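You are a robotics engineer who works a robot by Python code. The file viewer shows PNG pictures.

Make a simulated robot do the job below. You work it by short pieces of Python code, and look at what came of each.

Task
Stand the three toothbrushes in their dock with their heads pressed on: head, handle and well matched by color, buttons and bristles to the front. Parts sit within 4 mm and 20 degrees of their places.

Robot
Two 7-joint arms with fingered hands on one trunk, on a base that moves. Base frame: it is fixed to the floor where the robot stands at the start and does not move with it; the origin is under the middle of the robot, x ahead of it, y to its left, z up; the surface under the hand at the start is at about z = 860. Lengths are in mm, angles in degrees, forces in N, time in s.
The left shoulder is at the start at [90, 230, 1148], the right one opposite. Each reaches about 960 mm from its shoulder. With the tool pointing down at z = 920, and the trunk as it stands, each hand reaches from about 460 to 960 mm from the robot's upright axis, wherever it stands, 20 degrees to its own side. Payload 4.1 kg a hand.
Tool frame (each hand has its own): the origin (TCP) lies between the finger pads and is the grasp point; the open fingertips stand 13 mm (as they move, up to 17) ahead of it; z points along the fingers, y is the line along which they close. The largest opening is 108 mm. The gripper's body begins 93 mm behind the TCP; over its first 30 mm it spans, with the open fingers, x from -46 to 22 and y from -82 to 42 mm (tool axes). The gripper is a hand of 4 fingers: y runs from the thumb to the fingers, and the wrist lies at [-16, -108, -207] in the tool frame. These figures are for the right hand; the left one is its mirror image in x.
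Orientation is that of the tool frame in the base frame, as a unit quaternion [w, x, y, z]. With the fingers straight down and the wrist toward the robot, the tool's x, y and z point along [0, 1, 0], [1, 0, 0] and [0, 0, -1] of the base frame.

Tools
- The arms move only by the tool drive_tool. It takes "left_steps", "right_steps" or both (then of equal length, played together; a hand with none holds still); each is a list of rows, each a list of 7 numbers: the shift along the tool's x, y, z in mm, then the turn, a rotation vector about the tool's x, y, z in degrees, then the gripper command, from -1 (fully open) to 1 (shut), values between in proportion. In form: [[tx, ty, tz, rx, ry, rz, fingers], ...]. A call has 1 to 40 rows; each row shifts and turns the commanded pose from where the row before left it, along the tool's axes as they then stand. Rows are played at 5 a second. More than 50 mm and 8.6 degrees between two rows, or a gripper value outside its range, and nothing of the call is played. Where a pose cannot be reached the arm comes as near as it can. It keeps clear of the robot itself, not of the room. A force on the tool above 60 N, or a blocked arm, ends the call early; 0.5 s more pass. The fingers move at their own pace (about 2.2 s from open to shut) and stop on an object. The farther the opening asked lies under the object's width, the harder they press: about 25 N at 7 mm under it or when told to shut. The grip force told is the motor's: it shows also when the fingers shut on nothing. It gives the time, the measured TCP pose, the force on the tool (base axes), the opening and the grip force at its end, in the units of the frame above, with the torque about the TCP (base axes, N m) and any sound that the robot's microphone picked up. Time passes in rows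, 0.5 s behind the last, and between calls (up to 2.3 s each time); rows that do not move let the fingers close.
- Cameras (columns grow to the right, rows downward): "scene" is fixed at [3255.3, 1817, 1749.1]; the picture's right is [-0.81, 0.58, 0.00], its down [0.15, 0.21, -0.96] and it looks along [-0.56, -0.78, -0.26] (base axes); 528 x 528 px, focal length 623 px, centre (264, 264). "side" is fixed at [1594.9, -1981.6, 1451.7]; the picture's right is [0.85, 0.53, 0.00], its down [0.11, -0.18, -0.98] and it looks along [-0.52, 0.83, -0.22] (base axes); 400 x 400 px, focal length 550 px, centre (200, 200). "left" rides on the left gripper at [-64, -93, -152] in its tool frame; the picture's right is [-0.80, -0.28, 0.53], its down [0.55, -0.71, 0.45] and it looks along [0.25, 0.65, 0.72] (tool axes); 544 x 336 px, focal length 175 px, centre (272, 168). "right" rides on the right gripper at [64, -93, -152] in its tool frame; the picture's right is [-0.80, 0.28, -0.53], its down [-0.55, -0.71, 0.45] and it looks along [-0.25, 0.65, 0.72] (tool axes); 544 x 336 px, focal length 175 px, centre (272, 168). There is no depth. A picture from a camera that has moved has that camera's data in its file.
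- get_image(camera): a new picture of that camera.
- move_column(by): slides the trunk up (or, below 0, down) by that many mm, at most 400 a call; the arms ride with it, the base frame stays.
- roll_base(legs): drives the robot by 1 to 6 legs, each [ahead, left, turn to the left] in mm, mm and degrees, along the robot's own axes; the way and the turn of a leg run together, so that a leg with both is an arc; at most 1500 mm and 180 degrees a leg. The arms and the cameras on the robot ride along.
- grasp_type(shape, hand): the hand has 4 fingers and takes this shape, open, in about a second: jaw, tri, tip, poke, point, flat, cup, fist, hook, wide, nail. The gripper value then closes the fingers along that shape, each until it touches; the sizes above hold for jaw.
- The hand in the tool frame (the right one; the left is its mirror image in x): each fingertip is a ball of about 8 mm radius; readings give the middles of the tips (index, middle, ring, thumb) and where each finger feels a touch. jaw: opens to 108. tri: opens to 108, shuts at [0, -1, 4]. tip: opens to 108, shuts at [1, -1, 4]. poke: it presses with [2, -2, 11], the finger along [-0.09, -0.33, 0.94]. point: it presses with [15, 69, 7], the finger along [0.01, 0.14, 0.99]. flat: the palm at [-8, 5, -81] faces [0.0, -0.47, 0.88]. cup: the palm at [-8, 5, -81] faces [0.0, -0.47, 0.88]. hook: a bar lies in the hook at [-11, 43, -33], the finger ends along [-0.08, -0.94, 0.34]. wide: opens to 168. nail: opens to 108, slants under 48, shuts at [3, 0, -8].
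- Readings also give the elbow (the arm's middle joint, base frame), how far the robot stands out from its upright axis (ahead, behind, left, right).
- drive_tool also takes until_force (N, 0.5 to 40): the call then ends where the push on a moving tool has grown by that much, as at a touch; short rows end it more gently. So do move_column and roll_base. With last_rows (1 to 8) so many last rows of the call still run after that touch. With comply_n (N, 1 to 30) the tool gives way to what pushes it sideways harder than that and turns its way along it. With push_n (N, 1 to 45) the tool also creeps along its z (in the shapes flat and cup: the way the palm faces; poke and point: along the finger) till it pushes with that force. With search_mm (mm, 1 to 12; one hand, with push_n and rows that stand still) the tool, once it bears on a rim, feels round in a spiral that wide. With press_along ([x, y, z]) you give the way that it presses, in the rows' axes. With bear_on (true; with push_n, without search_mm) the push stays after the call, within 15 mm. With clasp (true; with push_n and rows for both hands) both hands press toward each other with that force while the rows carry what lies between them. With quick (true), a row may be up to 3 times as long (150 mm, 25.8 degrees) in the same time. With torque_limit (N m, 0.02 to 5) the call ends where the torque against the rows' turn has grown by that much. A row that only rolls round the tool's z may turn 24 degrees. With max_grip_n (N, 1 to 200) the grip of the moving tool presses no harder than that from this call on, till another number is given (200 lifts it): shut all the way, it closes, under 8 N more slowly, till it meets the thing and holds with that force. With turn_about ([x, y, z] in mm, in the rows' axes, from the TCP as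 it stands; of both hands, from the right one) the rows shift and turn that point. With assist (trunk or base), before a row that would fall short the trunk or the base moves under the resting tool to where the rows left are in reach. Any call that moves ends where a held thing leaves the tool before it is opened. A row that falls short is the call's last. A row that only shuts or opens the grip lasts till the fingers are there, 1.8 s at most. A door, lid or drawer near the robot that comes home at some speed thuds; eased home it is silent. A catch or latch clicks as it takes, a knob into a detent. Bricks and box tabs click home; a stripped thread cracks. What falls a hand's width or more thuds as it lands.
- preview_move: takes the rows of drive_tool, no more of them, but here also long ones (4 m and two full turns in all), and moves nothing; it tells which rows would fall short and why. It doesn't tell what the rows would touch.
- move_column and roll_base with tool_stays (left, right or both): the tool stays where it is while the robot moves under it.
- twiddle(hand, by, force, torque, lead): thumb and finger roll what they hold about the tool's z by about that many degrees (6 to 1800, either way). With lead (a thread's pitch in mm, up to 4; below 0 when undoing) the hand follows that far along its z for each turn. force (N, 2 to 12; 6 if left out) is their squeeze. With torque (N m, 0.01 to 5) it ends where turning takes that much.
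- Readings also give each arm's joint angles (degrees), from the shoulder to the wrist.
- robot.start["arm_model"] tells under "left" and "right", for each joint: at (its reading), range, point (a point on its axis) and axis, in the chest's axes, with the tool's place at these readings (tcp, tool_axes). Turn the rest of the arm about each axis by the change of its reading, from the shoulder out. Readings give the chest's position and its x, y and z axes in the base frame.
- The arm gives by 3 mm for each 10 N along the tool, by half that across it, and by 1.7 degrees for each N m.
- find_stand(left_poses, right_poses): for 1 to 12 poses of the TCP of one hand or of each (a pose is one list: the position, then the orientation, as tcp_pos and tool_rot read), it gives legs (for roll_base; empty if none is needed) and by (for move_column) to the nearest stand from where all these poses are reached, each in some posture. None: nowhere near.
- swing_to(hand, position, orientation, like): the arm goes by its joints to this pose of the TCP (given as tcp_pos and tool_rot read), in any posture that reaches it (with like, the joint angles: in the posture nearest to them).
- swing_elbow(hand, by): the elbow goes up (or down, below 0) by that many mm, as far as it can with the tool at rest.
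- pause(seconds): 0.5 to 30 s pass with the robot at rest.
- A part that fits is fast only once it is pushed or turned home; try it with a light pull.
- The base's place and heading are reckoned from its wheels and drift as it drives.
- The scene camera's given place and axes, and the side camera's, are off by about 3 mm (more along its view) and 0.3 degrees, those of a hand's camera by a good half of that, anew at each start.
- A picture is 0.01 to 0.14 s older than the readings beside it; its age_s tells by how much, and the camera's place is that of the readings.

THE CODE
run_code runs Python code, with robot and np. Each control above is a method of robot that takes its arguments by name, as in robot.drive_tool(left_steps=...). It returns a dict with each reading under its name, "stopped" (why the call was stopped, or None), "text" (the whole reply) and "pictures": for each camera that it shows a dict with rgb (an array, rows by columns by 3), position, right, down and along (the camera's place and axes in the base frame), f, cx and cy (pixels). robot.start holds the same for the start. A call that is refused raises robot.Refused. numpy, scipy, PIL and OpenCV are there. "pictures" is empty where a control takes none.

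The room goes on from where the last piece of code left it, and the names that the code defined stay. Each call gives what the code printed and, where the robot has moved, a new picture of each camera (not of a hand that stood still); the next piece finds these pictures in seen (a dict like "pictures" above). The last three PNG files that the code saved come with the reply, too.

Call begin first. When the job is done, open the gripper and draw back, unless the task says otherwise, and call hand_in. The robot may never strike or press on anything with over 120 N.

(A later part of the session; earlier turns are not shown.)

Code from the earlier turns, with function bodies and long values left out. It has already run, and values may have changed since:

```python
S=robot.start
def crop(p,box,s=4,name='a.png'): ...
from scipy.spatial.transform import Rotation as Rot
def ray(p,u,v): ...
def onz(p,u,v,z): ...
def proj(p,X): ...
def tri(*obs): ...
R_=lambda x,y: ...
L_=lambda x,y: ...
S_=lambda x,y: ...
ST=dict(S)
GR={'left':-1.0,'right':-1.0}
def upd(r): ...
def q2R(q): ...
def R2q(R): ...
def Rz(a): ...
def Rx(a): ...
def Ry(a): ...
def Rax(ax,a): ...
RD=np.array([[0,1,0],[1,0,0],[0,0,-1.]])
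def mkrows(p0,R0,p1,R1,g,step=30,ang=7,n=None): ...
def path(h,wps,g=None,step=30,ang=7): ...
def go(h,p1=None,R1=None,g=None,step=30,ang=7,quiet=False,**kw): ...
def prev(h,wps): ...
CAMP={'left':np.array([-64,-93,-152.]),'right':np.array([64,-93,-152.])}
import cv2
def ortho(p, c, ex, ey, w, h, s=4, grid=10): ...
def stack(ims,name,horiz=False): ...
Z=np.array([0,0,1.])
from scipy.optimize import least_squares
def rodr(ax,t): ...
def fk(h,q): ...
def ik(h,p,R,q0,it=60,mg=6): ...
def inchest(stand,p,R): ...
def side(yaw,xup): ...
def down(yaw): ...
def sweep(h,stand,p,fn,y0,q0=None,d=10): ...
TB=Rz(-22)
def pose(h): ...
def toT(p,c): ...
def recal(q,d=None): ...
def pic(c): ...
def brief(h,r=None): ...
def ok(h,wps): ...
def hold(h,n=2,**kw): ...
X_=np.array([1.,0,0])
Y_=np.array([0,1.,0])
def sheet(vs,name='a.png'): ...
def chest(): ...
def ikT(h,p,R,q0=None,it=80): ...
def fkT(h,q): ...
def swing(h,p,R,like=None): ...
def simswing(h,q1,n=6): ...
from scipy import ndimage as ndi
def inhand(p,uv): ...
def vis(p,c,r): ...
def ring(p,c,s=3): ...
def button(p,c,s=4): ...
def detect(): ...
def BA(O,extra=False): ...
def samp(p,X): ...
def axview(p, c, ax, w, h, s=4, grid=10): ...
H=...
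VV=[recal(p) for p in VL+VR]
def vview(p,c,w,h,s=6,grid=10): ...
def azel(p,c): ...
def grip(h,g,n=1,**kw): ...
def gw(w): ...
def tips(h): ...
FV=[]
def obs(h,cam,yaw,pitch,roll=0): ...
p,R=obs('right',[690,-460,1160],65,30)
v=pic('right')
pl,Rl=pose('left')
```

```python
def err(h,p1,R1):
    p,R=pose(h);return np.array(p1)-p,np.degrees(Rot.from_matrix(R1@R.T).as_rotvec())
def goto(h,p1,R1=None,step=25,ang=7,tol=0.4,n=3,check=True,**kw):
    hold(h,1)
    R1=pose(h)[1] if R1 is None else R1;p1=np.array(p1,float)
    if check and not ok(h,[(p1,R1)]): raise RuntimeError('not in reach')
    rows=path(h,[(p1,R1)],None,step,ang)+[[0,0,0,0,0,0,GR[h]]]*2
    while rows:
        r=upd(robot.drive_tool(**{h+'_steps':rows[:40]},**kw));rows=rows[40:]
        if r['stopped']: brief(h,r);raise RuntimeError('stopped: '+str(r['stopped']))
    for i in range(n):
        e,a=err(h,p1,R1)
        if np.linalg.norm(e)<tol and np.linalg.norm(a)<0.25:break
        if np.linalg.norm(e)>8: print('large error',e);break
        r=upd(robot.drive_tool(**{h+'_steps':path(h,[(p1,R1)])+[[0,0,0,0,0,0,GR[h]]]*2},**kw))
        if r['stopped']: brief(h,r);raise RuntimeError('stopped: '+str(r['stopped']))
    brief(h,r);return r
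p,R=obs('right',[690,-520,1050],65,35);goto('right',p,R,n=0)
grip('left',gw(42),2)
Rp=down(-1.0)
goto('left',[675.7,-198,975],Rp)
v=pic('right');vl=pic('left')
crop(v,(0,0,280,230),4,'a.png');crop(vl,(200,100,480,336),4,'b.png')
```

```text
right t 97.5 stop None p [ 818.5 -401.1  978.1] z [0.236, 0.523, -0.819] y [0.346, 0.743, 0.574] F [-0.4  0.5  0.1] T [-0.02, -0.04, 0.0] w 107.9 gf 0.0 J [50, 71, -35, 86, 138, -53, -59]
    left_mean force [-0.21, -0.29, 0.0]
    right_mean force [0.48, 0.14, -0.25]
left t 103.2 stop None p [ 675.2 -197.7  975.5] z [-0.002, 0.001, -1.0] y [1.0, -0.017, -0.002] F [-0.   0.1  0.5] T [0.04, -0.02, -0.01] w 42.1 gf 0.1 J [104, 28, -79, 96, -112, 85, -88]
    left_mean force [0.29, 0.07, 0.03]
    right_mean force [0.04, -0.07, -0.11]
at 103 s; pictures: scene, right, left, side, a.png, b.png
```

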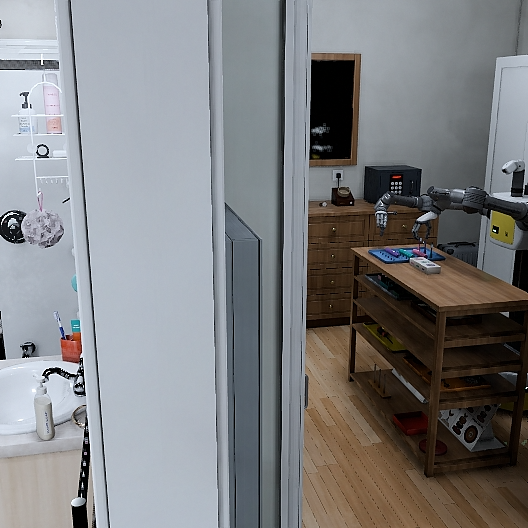

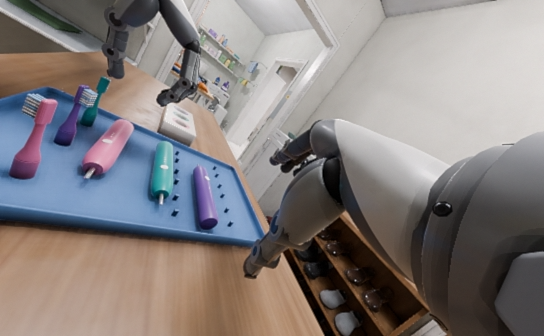

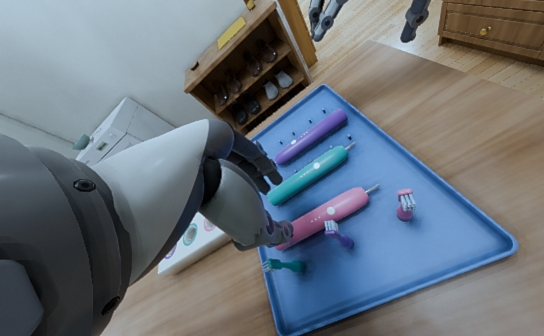

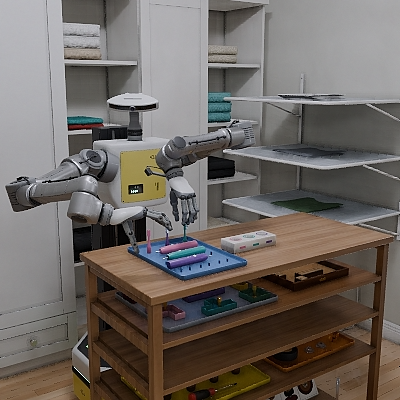

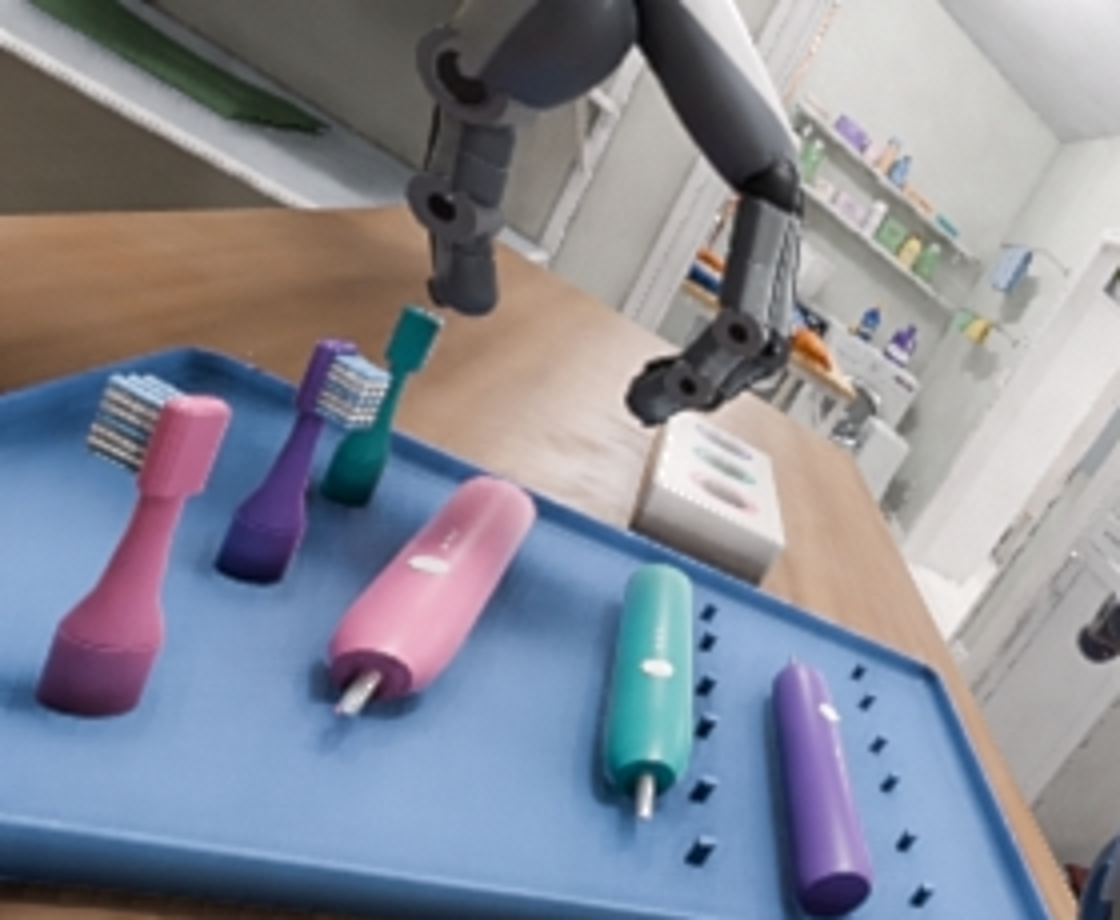

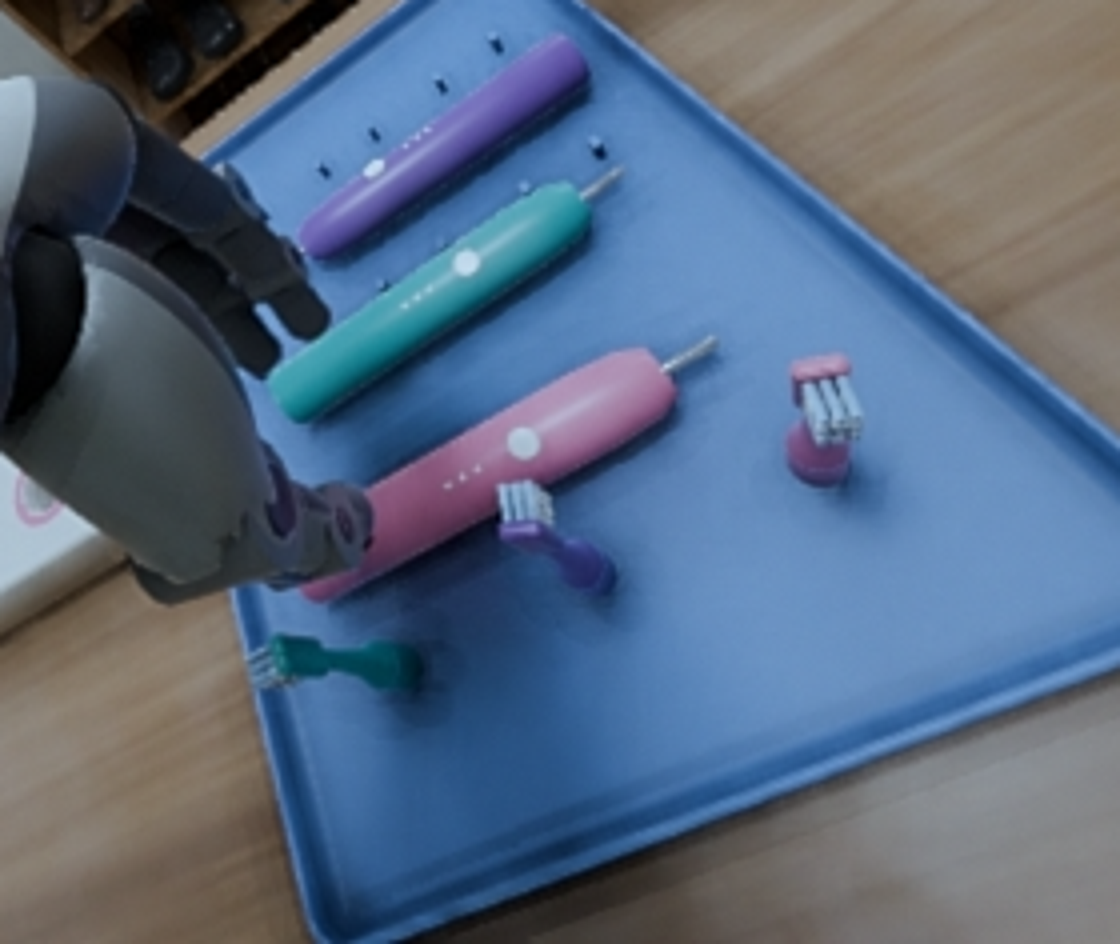

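```python
def toolpt(v,h,u,w,zt):
    p,R=v['poses'][h];o,d=ray(v,u,w);o=R.T@(o-p);d=R.T@d;return o+d*(zt-o[2])/d[2]
for n,(x,y),zt in[('mcp far',(135,570),-54),('mcp far2',(165,603),-54),('mcp near',(285,510),-54),('ip near',(347,525),-18),('ip far',(280,585),-18),('thenar',(250,400),-75),('thenar2',(60,500),-90)]:
    print(n,toolpt(vl,'left',200+x/4,100+y/4,zt))
goto('left',[675.7,-198,925],Rp,step=10)
v=pic('right');vl=pic('left')
crop(v,(0,0,280,230),4,'a.png');crop(vl,(200,100,480,336),4,'b.png')
```

```text
mcp far [ 18.  -41.1 -54. ]
mcp far2 [ 12.8 -49.1 -54. ]
mcp near [-13.8 -45.5 -54. ]
ip near [ -8.2 -38.3 -18. ]
ip far [ 10.7 -42.4 -18. ]
thenar [-24.2 -38.3 -75. ]
thenar2 [ -1.5 -45.8 -90. ]
left t 107.5 stop None p [ 676.3 -197.7  925.6] z [0.006, -0.009, -1.0] y [1.0, -0.017, 0.006] F [ 0.8 -0.7  0.8] T [0.01, 0.04, 0.01] w 42.1 gf 0.1 J [100, 26, -82, 97, -116, 82, -85]
    left_mean force [-0.02, -0.27, 0.1]
    right_mean force [-0.15, -0.64, -0.7]
at 108 s; pictures: scene, left, side, a.png, b.png
```

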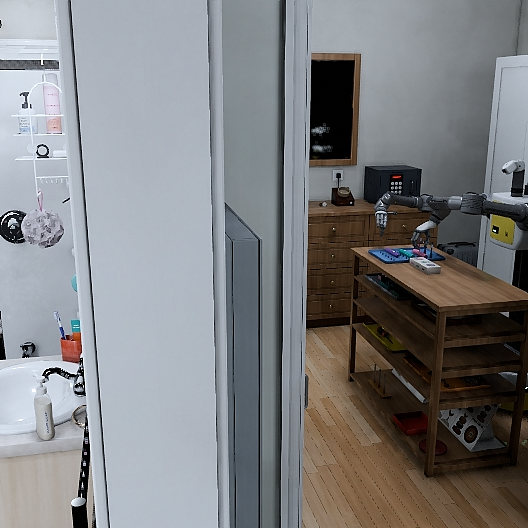

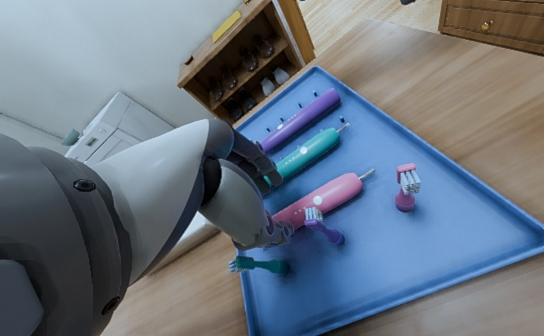

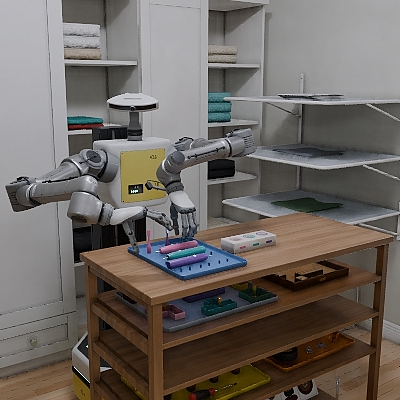

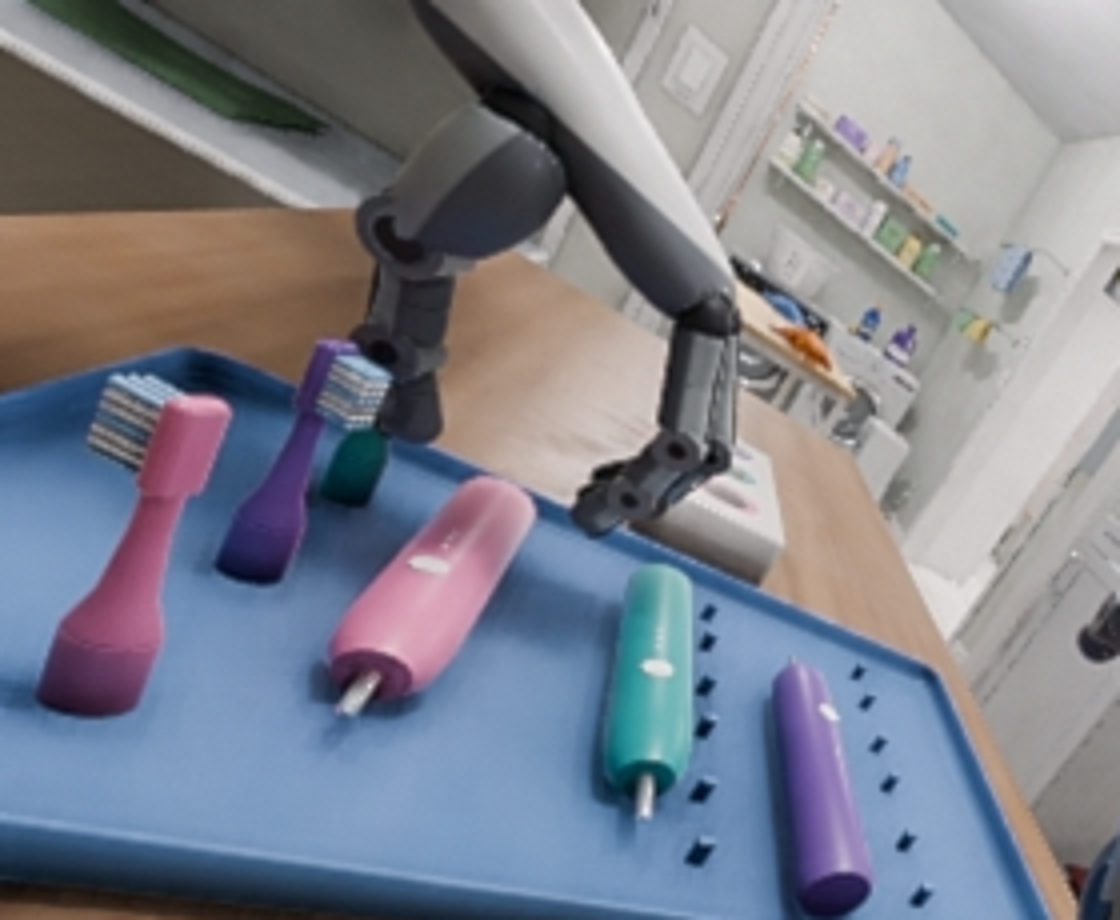

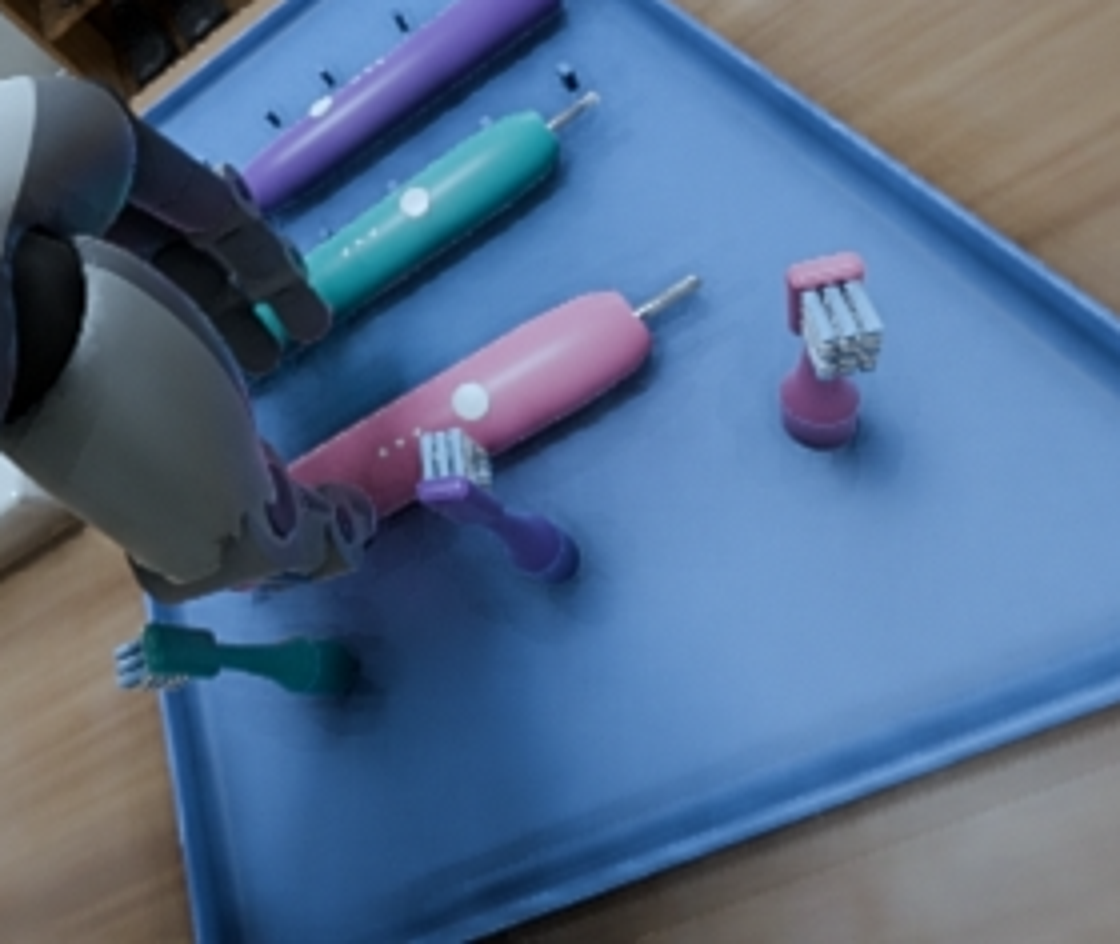

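```python
goto('left',[675.8,-190,915],Rp,step=6,n=1)
goto('left',[675.8,-190,881],Rp,step=6,n=1,until_force=6)
v0=pic('right');vl0=pic('left')
r=grip('left',gw(18),3);brief('left',r);tips('left')
v=pic('right');vl=pic('left')
crop(v,(0,0,280,230),4,'a.png');crop(vl,(200,100,480,336),4,'b.png')
```

```text
left t 109.7 stop None p [ 674.6 -189.3  915.1] z [0.007, -0.0, -1.0] y [1.0, -0.016, 0.007] F [-0.5  0.5  0.5] T [0.01, 0.01, 0.0] w 42.1 gf 0.0 J [100, 26, -83, 98, -117, 82, -84]
    left_mean force [0.42, 0.24, 0.04]
    right_mean force [-0.51, -0.52, 0.15]
left t 112.7 stop None p [ 676.8 -189.3  880.8] z [-0.008, -0.002, -1.0] y [1.0, -0.017, -0.008] F [ 1.  -1.   0.3] T [-0.01, -0.03, 0.0] w 42.1 gf 0.1 J [97, 25, -84, 98, -120, 80, -83]
    left_mean force [0.51, -0.25, -0.26]
    right_mean force [0.08, -0.04, -0.17]
left t 114.4 stop None p [ 676.9 -189.4  880.7] z [-0.007, -0.003, -1.0] y [1.0, -0.017, -0.007] F [-0.4  0.6  0.2] T [0.0, 0.02, 0.01] w 21.5 gf 15.1 J [97, 25, -84, 98, -120, 80, -83]
    left_mean force [0.06, 0.11, -0.04]
    left_touch [[-8.5, 13.4, 3.6], [10.4, 13.0, 4.0], [27.2, 12.0, -0.4], [1.3, -14.6, 3.0]]
    right_mean force [-0.13, -0.18, -0.23]
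jaw g 0.67 w 21.5 gf 15.1 [[-8.4, 17.6, 3.6], [9.9, 17.8, 4.6], [27.4, 17.7, -0.5], [1.4, -18.4, 2.8]]
at 114 s; pictures: scene, left, side, a.png, b.png
```

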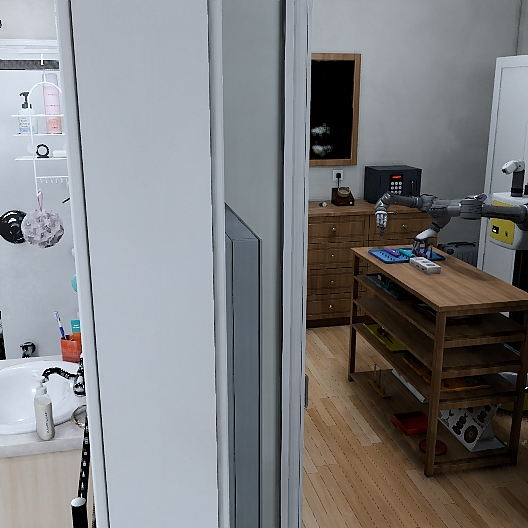

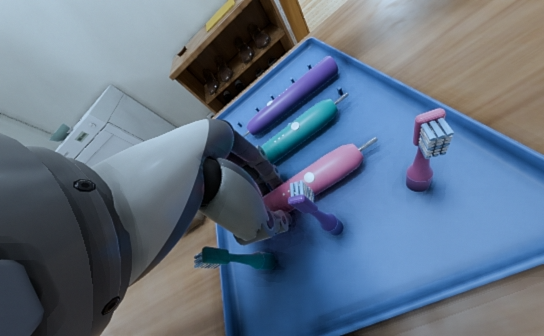

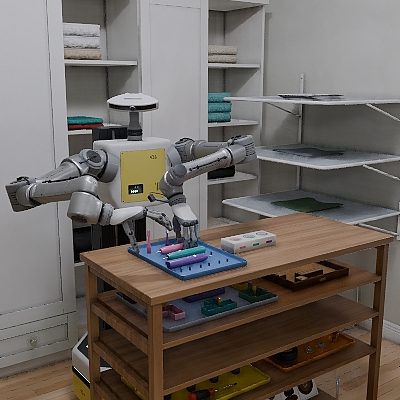

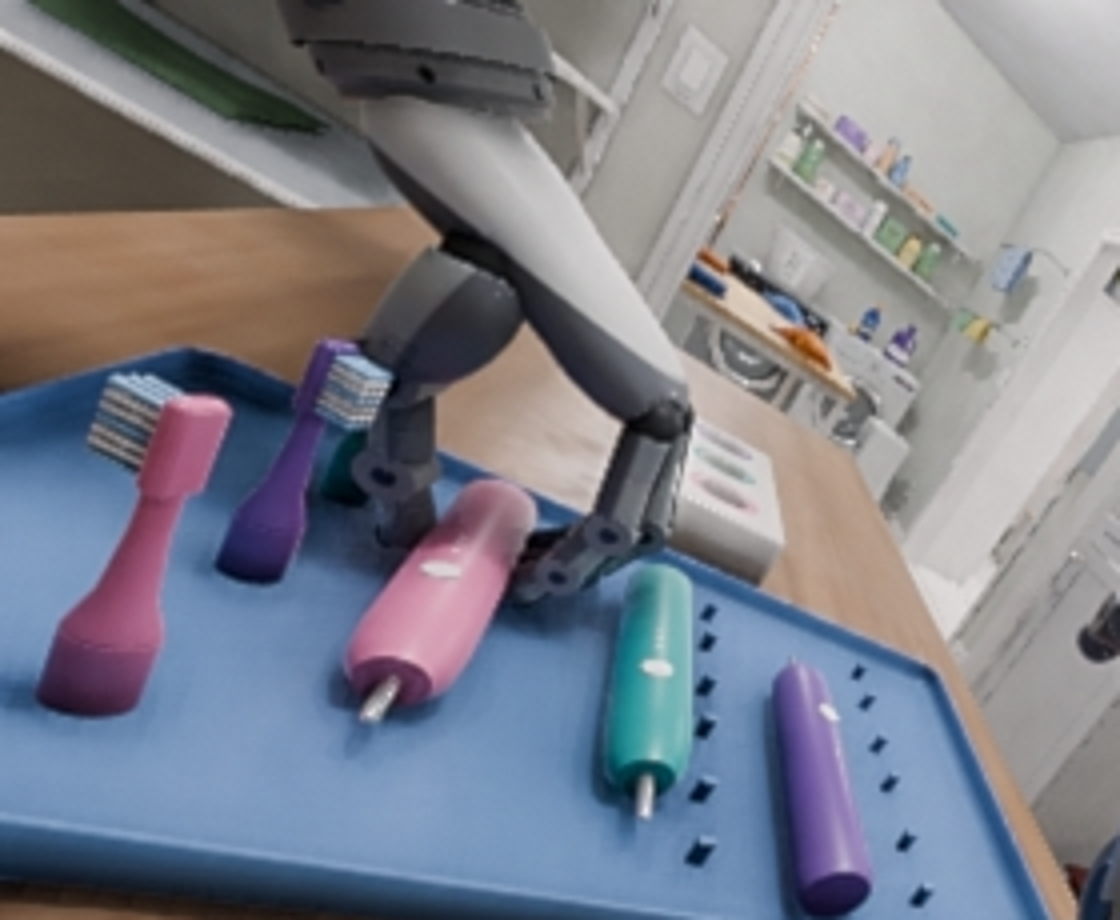

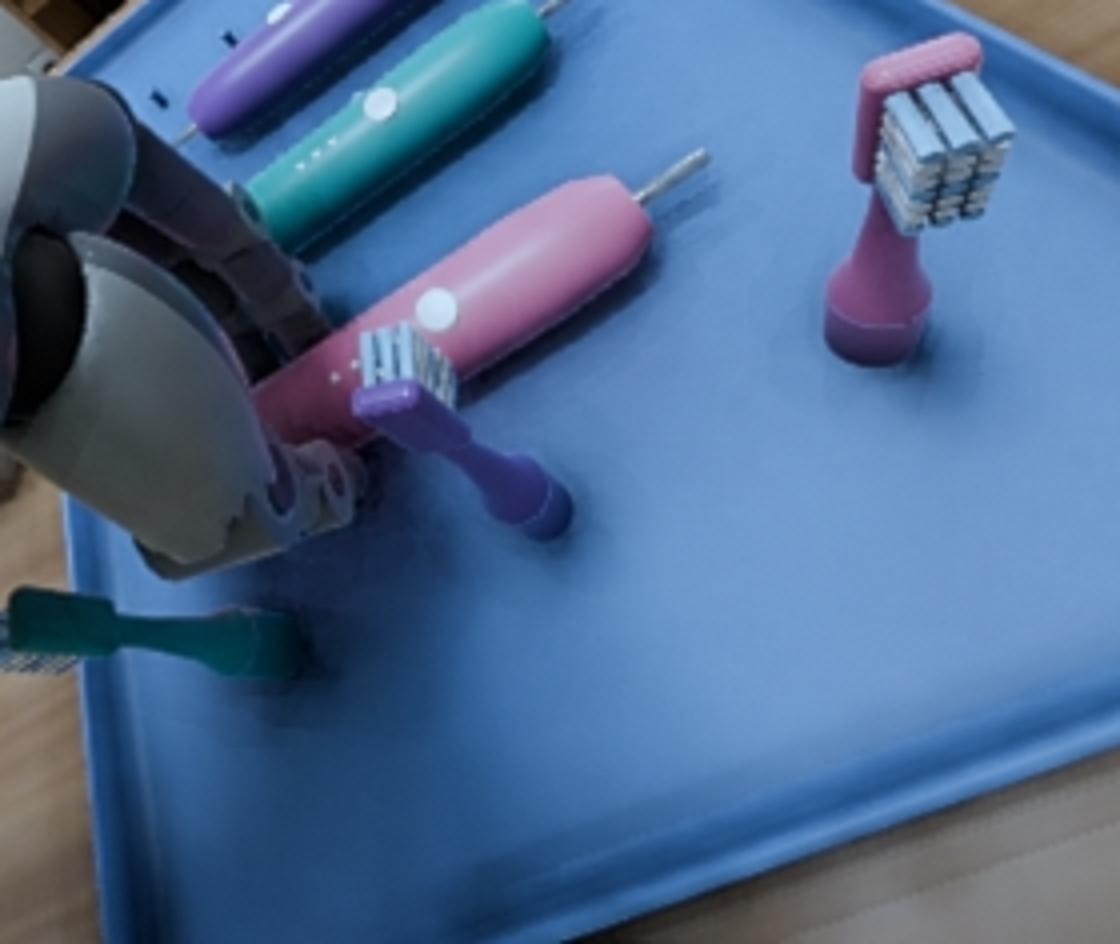

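```python
def brief(h,r=None):
    r=r or ST
    p,R=pose(h);Fm=r.get(h+'_mean force',ST[h+'_contact_force'])
    print(h,'t',ST['time'],'stop',r.get('stopped'),'p',p,'x',np.round(R[:,0],3).tolist(),'z',np.round(R[:,2],3).tolist(),'F',TB.T@np.array(Fm),'T',np.round(TB.T@np.array(ST[h+'_torque']),2).tolist(),'w',ST[h+'_gripper_width'],'gf',ST[h+'_finger_force'],'J',np.round(ST[h+'_joint angles']).astype(int).tolist())
    for k in r:
        if k not in S and 'allow' not in k and 'mean force' not in k: print('   ',k,r[k])
r=grip('left',gw(13),2);brief('left',r)
goto('left',[678,-189.4,900],Rp,step=5,n=0)
goto('left',[680,-189.4,1000],Rp,step=12,n=0)
v=pic('right');vl=pic('left')
crop(v,(0,0,280,230),4,'a.png');crop(vl,(200,100,480,336),4,'b.png')
```

```text
left t 115.3 stop None p [ 676.9 -189.4  880.8] x [0.017, 1.0, -0.003] z [-0.007, -0.003, -1.0] F [ 0.1 -0.   0.1] T [-0.01, -0.02, -0.03] w 19.4 gf 24.5 J [97, 25, -84, 98, -120, 80, -83]
    left_touch [[-9.8, 12.1, 3.9], [9.4, 12.0, 3.5], [27.4, 12.3, 0.9], [0.5, -14.7, 3.2]]
left t 117.7 stop None p [ 679.1 -189.1  899.4] x [0.019, 1.0, 0.008] z [0.003, 0.008, -1.0] F [ 0.1  0.2 -1.2] T [0.01, 0.01, 0.02] w 19.5 gf 23.3 J [99, 26, -84, 98, -118, 81, -84]
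    left_touch [[-9.2, 13.7, 3.9], [10.1, 12.3, 4.5], [27.1, 11.7, -0.1], [1.6, -14.9, 2.7]]
left t 121.1 stop None p [ 679.3 -189.6 1000.9] x [0.02, 1.0, 0.0] z [0.0, 0.0, -1.0] F [-0.4 -0.  -1.2] T [0.01, -0.01, -0.02] w 19.5 gf 23.0 J [106, 30, -78, 96, -109, 85, -90]
    left_touch [[-9.1, 13.1, 3.9], [9.7, 12.5, 4.2], [27.4, 11.6, 0.2], [0.7, -14.6, 2.9]]
at 121 s; pictures: scene, left, side, a.png, b.png
```

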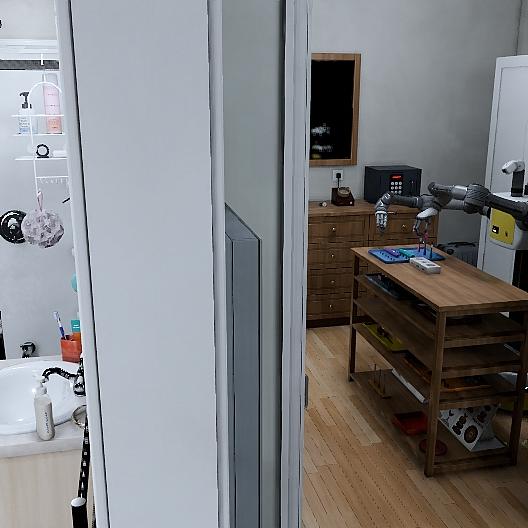

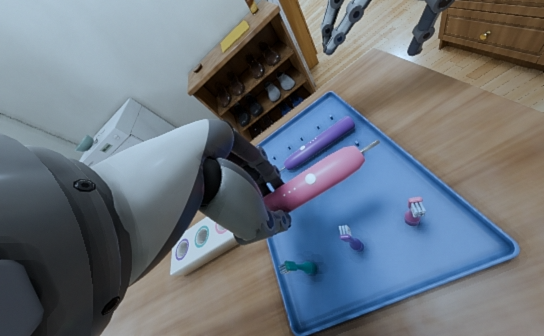

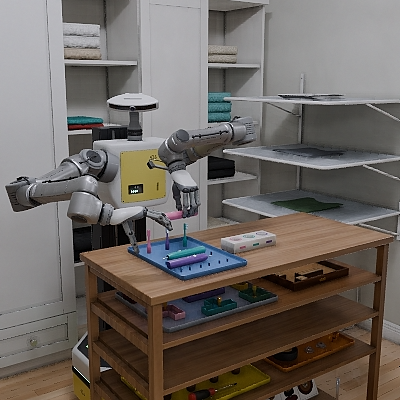

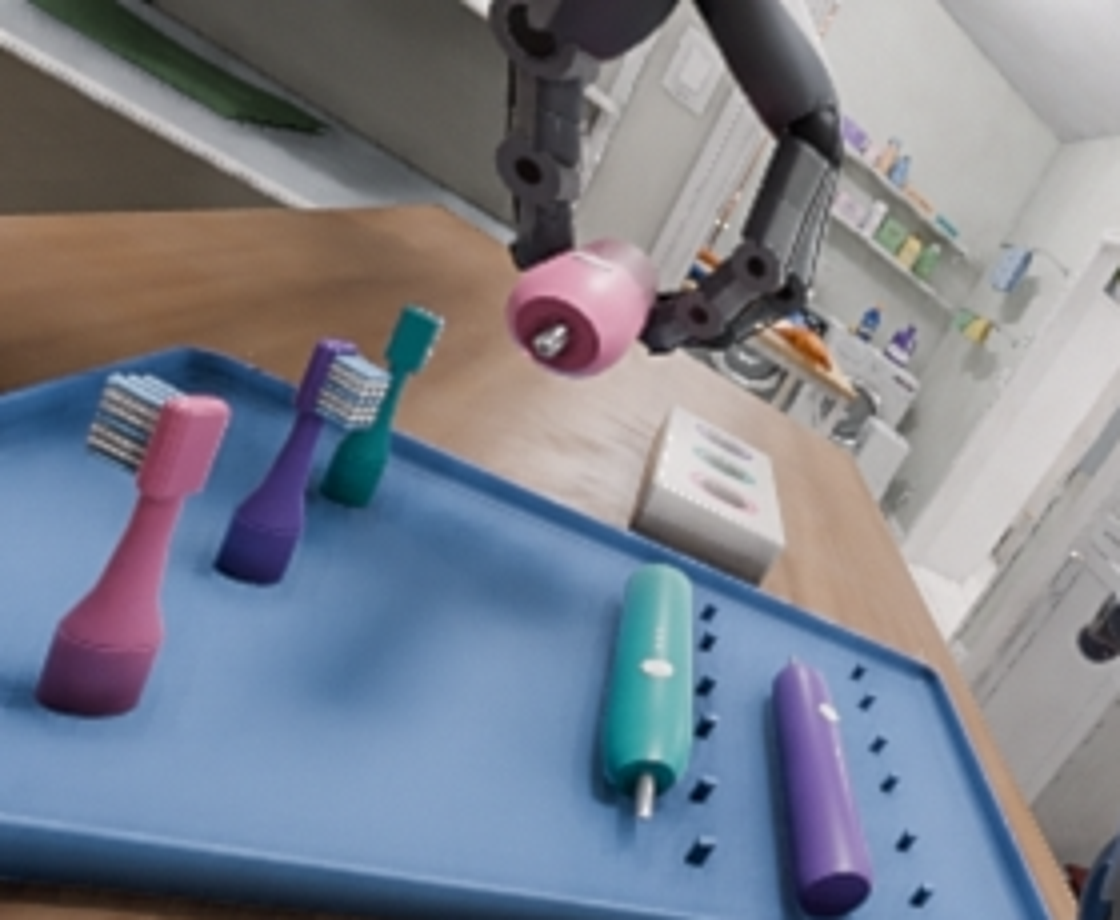

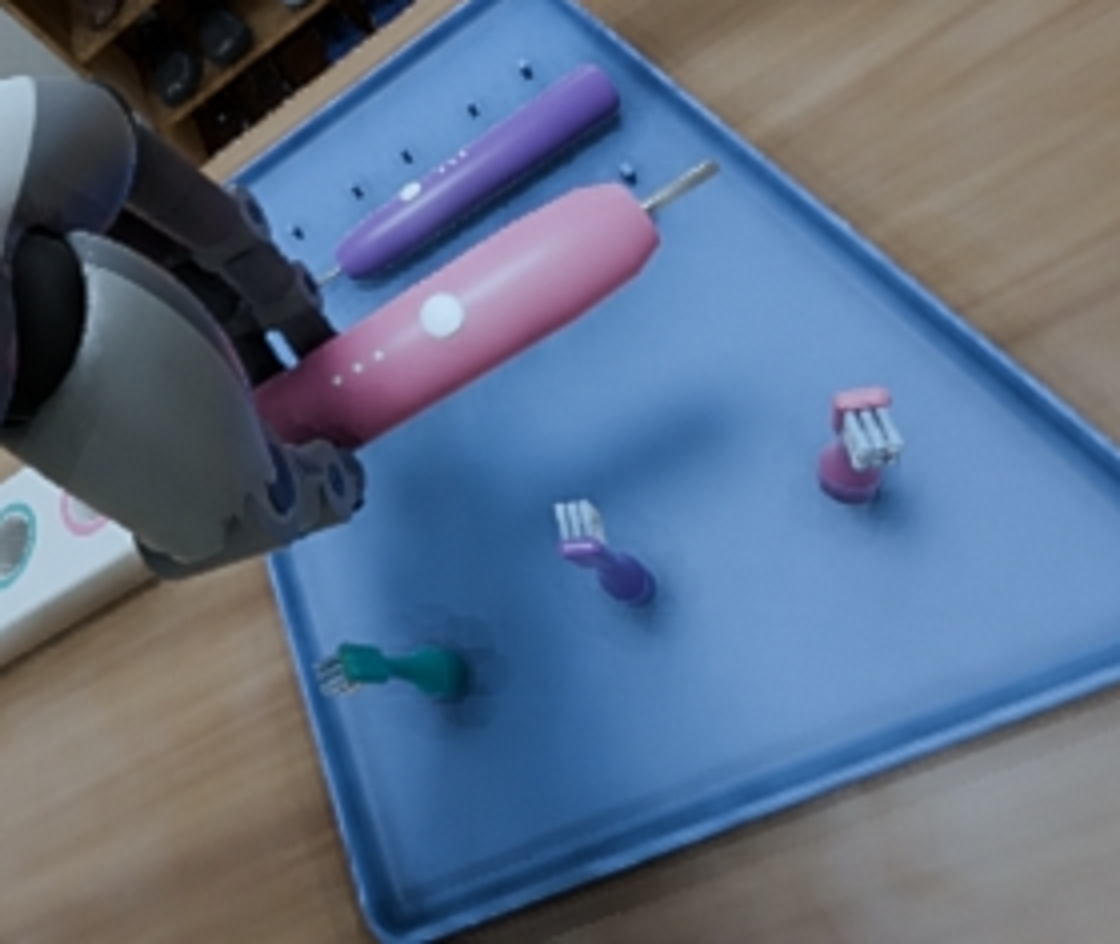

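```python
goto('left',[655,70,990],Rp,step=20,n=0)
goto('left',[655,70,890],Rp,step=15,n=1)
def creep(h,d,dist,step,f,**kw):
    p,R=pose(h);d=np.array(d,float);n=int(np.ceil(dist/step))
    r=upd(robot.drive_tool(**{h+'_steps':[[float(x) for x in R.T@d*dist/n]+[0,0,0,GR[h]]]*n},until_force=f,**kw));brief(h,r);return r
r=creep('left',-Z,16,1,2.5)
r=hold('left',3);brief('left',r)
```

```text
left t 125.5 stop None p [652.   70.4 987.6] x [0.017, 1.0, -0.002] z [-0.001, -0.002, -1.0] F [-0.2 -0.1 -1.1] T [-0.02, 0.01, 0.02] w 19.5 gf 22.8 J [95, 70, -78, 124, -109, 75, -102]
    left_touch [[-9.1, 13.4, 3.6], [10.2, 12.7, 4.1], [27.3, 11.8, -0.4], [1.0, -14.1, 2.9]]
left t 129.6 stop None p [655.5  70.1 891.3] x [0.017, 1.0, -0.003] z [0.001, -0.003, -1.0] F [ 0.1 -0.  -0.9] T [0.03, 0.0, -0.03] w 19.5 gf 23.1 J [86, 66, -82, 125, -123, 72, -95]
    left_touch [[-8.6, 13.4, 4.3], [10.6, 11.6, 3.8], [26.4, 12.3, 0.3], [0.9, -15.4, 3.5]]
left t 132.4 stop stopped in row 12 (left hand): the force on the tool changed by as much as was asked; the commanded pose now lies on the row's line, as far along as the tool got p [656.6  68.7 890.4] x [0.015, 1.0, -0.006] z [0.005, -0.006, -1.0] F [-1.4 -0.3 18.3] T [-0.04, 0.06, 0.09] w 17.6 gf 5.1 J [86, 65, -82, 125, -124, 72, -94]
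    left_touch [[-9.8, 9.7, 8.9], [6.7, 11.1, 9.7], None, [0.5, -9.1, 6.8]]
    stopped in row 12 (left hand) the force on the tool changed by as much as was asked; the commanded pose now lies on the row's line, as far along as the tool got
left t 133.2 stop None p [655.9  68.8 884.3] x [0.017, 1.0, -0.004] z [0.002, -0.004, -1.0] F [-0.5 -0.   8.5] T [0.01, -0.02, 0.04] w 21.0 gf 4.9 J [86, 65, -83, 125, -124, 72, -94]
    left_touch [[-8.1, 12.2, 6.8], [10.3, 11.8, 6.6], [26.8, 10.3, 2.7], [0.9, -14.6, 5.5]]
at 133 s; pictures: scene, left, side
```

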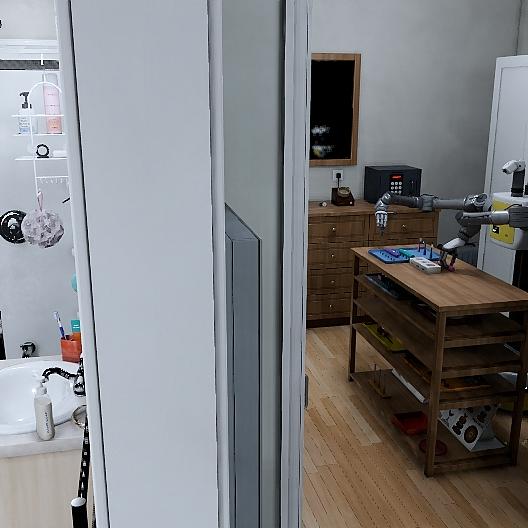

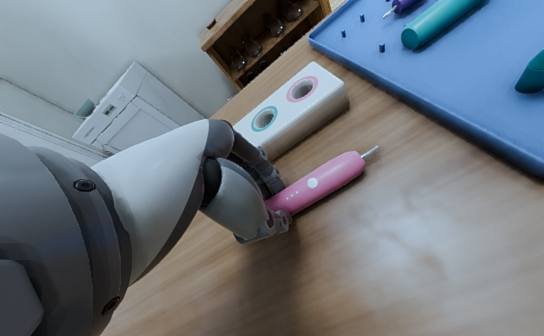

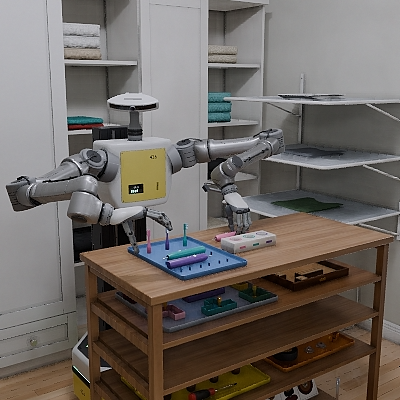

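```python
v0=pic('left')
r=grip('left',gw(42),3);brief('left',r);tips('left')
vl=pic('left');v=pic('right')
crop(v0,(220,110,420,270),5,'a.png');crop(vl,(220,110,420,270),5,'b.png');crop(v,(60,20,220,160),6,'c.png')
```

```text
left t 135.8 stop None p [656.1  69.3 884.7] x [0.017, 1.0, -0.004] z [-0.001, -0.004, -1.0] F [-0.1 -0.1  0.5] T [0.0, -0.01, -0.03] w 41.4 gf 0.1 J [86, 65, -83, 125, -124, 72, -94]
jaw g 0.22 w 41.4 gf 0.1 [[-9.9, 28.7, 4.0], [9.7, 28.5, 4.6], [27.6, 29.0, 0.6], [3.0, -30.5, 3.5]]
at 136 s; pictures: scene, left, side, a.png, b.png, c.png
```

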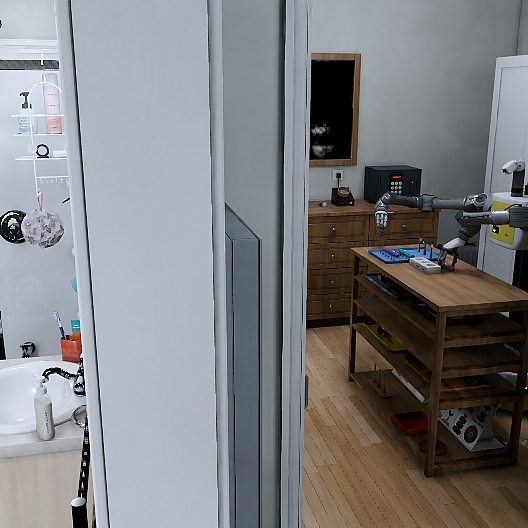

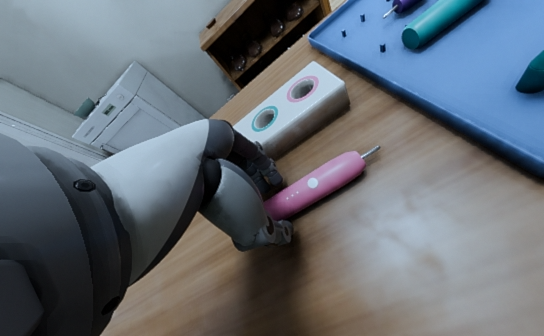

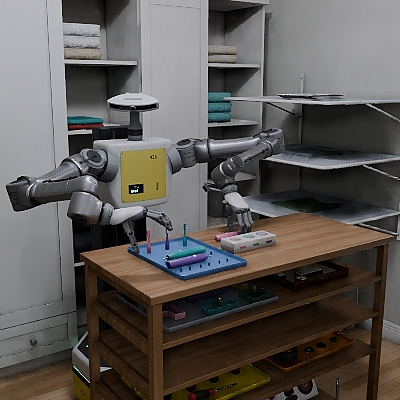

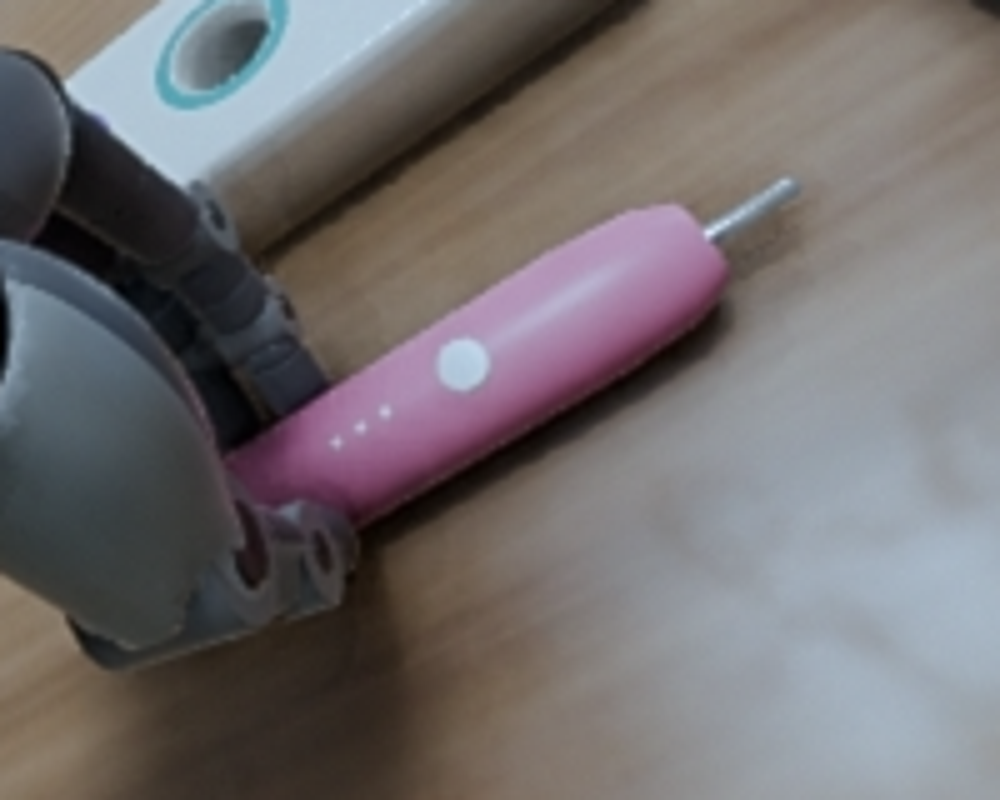

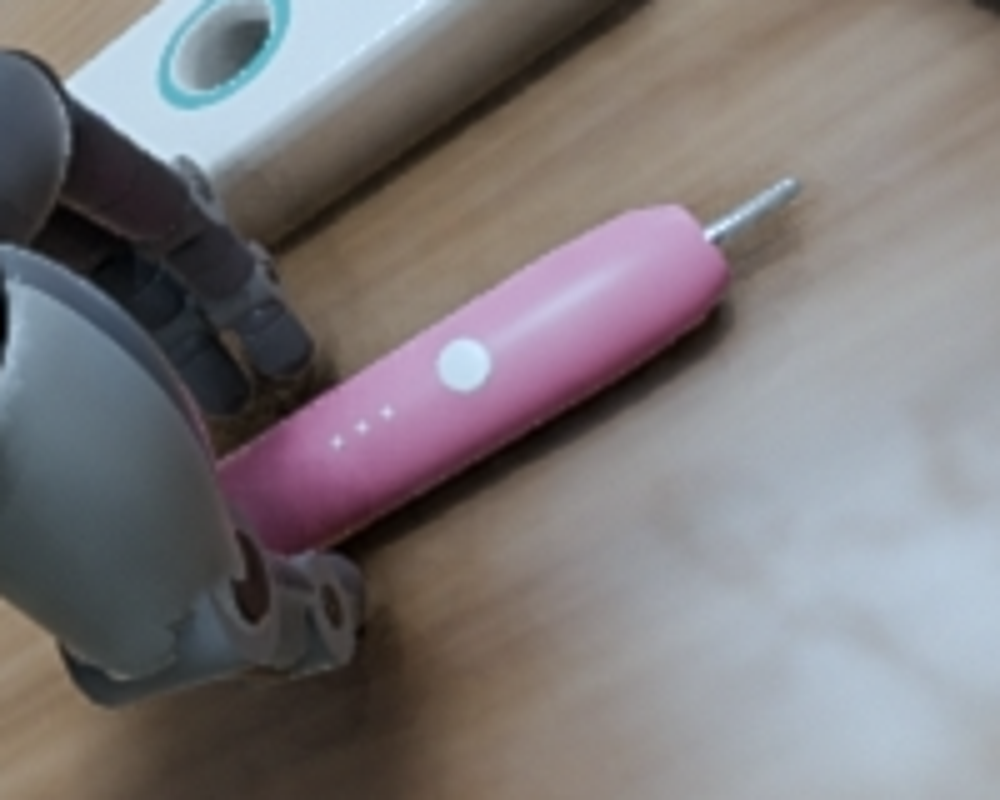

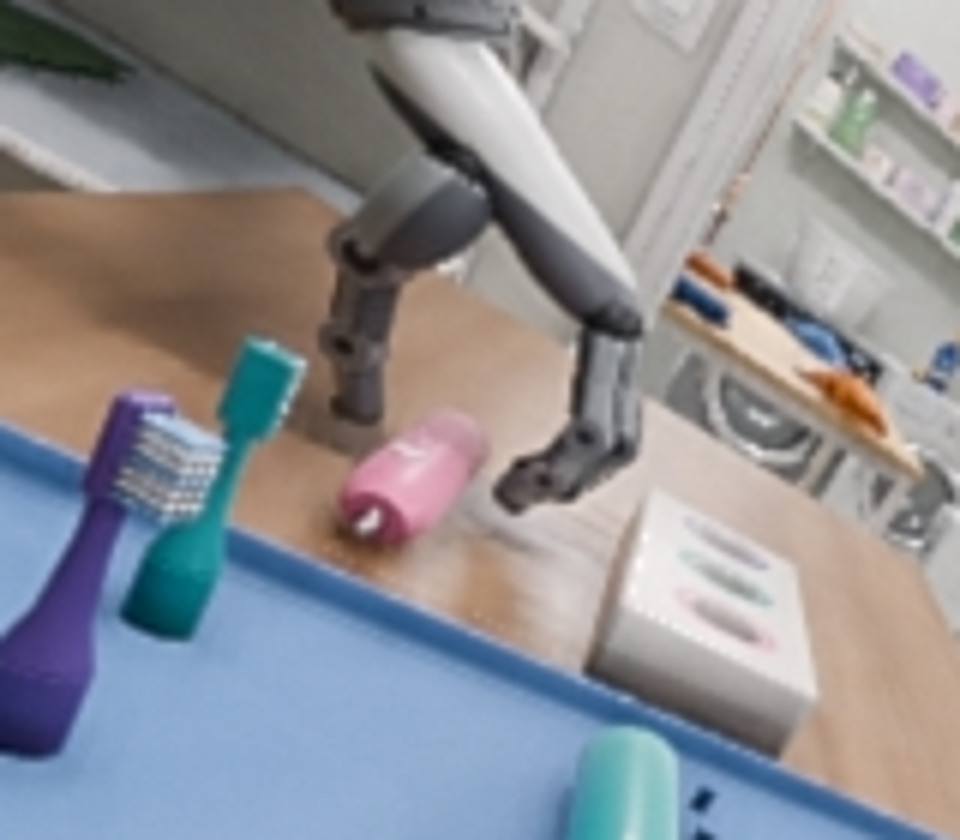

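```python
goto('left',[656,69,950],Rp,step=12,n=0);va=pic('left')
goto('left',[720,110,960],down(20),step=15,n=0);vb=pic('left')
def edges(v,b,a,ss,w=20):
    # silhouette points of a round part with axis b+s*a: returns rays
    out=[];ts=np.arange(-w,w+.01,.2)
    for s in ss:
        c=b+s*a;n=np.cross(a,c-v['position']);n/=np.linalg.norm(n)
        if (c-v['position'])@v['along']<20:continue
        uv=proj(v,c+ts[[0,len(ts)//4,len(ts)//2,3*len(ts)//4,-1],None]*n)
        if any(not(1<u<543 and 1<w_<335) for u,w_ in uv) or any(MASK[v['cam']][int(w_),int(u)] for u,w_ in uv):continue
        X=c+ts[None,:,None]*n+np.arange(-1.5,1.6,.5)[:,None,None]*a
        col=samp(v,X).mean(0);col=np.clip(col,1,255);ch=col/col.sum(1,keepdims=True)
        g=np.linalg.norm(ndi.gaussian_filter1d(ch,2,axis=0,order=1),axis=1)+0.15*np.abs(ndi.gaussian_filter1d(np.log(col.sum(1)),2,order=1))
        for sg in(-1,1):
            m=(ts*sg>w*0.5)&(ts*sg<w*0.92);i=np.where(m)[0][g[m].argmax()]
            out.append((v['position'],c+ts[i]*n,sg,s))
    return out
def mkmask(poly):
    m=np.zeros((336,544),np.uint8);cv2.fillPoly(m,[np.array(poly,np.int32)],1);return m
ml=mkmask([[0,130],[90,160],[190,118],[230,115],[262,145],[288,182],[270,200],[296,222],[292,240],[240,255],[200,215],[100,336],[0,336]])
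MASK={'left':ml,'right':ml[:,::-1]}
def rprof(s): return np.interp(s,[0,3,100,120,130,140,151],[12.5,13.7,14,14,13.4,12.1,9])
def fit_handle(vs,b,a,ss=np.arange(8,135,4),fixz=None,it=3):
    b=np.array(b,float);a=np.array(a,float);a/=np.linalg.norm(a)
    for k in range(it):
        e1=np.cross(a,[1,0,0] if abs(a[0])<.8 else [0,1,0]);e1/=np.linalg.norm(e1);e2=np.cross(a,e1)
        E=[e for v in vs for e in edges(v,b,a,ss)]
        def mk(x):
            bb=b+x[0]*e1+x[1]*e2;aa=a+(x[2]*e1+x[3]*e2)/100;return bb,aa/np.linalg.norm(aa)
        def res(x):
            bb,aa=mk(x);r=[]
            for o,X,sg,s in E:
                n=np.cross(aa,X-o);n/=np.linalg.norm(n);r.append((X-bb)@n*sg-rprof(s)-x[4])
            r+=list(0.02*x)
            if fixz is not None:r+=[(bb[2]-fixz)*5,aa[2]*500]
            return np.array(r)
        s_=least_squares(res,np.zeros(5),loss='cauchy',f_scale=.5);b,a=mk(s_.x)
    print('butt',b,'axis',np.round(a,4).tolist(),'dr %.2f'%s_.x[4],'n',len(E),'med %.2f'%np.median(np.abs(s_.fun)))
    return b,a
b,a=fit_handle([vl,va,vb],[657,125.5,874],[0,-1,0])
stack([axview(v_,b+85*a,a,220,50,5) for v_ in(vl,va,vb)],'a.png')
H['gr']['b'],H['gr']['a']=fit_handle([VV[i] for i in(0,1,2,9,11,12)],[747.2,-150.5,877.5],[0.022,-1,0])
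H['pur']['b'],H['pur']['a']=fit_handle([VV[i] for i in(0,1,2,9,11,12)],[815,-340.5,877.5],[0,1,0])
```

```text
left t 137.8 stop None p [656.6  69.7 945.6] x [0.017, 1.0, 0.006] z [0.002, 0.006, -1.0] F [-0.4 -0.4  0.5] T [0.0, -0.01, 0.01] w 41.4 gf 0.1 J [91, 68, -79, 124, -115, 74, -99]
left t 139.8 stop None p [719.6 111.3 964.6] x [-0.34, 0.94, -0.003] z [-0.002, -0.004, -1.0] F [0.6 0.2 0.1] T [0.01, 0.0, -0.03] w 41.4 gf 0.0 J [92, 66, -80, 112, -114, 82, -91]
butt [656.5 125.5 880.4] axis [-0.0187, -0.9986, -0.0488] dr 0.26 n 136 med 0.28
butt [ 747.1 -150.5  876.5] axis [0.0225, -0.9997, -0.0104] dr 0.38 n 384 med 0.77
butt [ 814.5 -340.7  875.1] axis [0.0029, 0.9998, -0.0174] dr 2.12 n 372 med 0.95
at 140 s; pictures: scene, left, side, a.png
```

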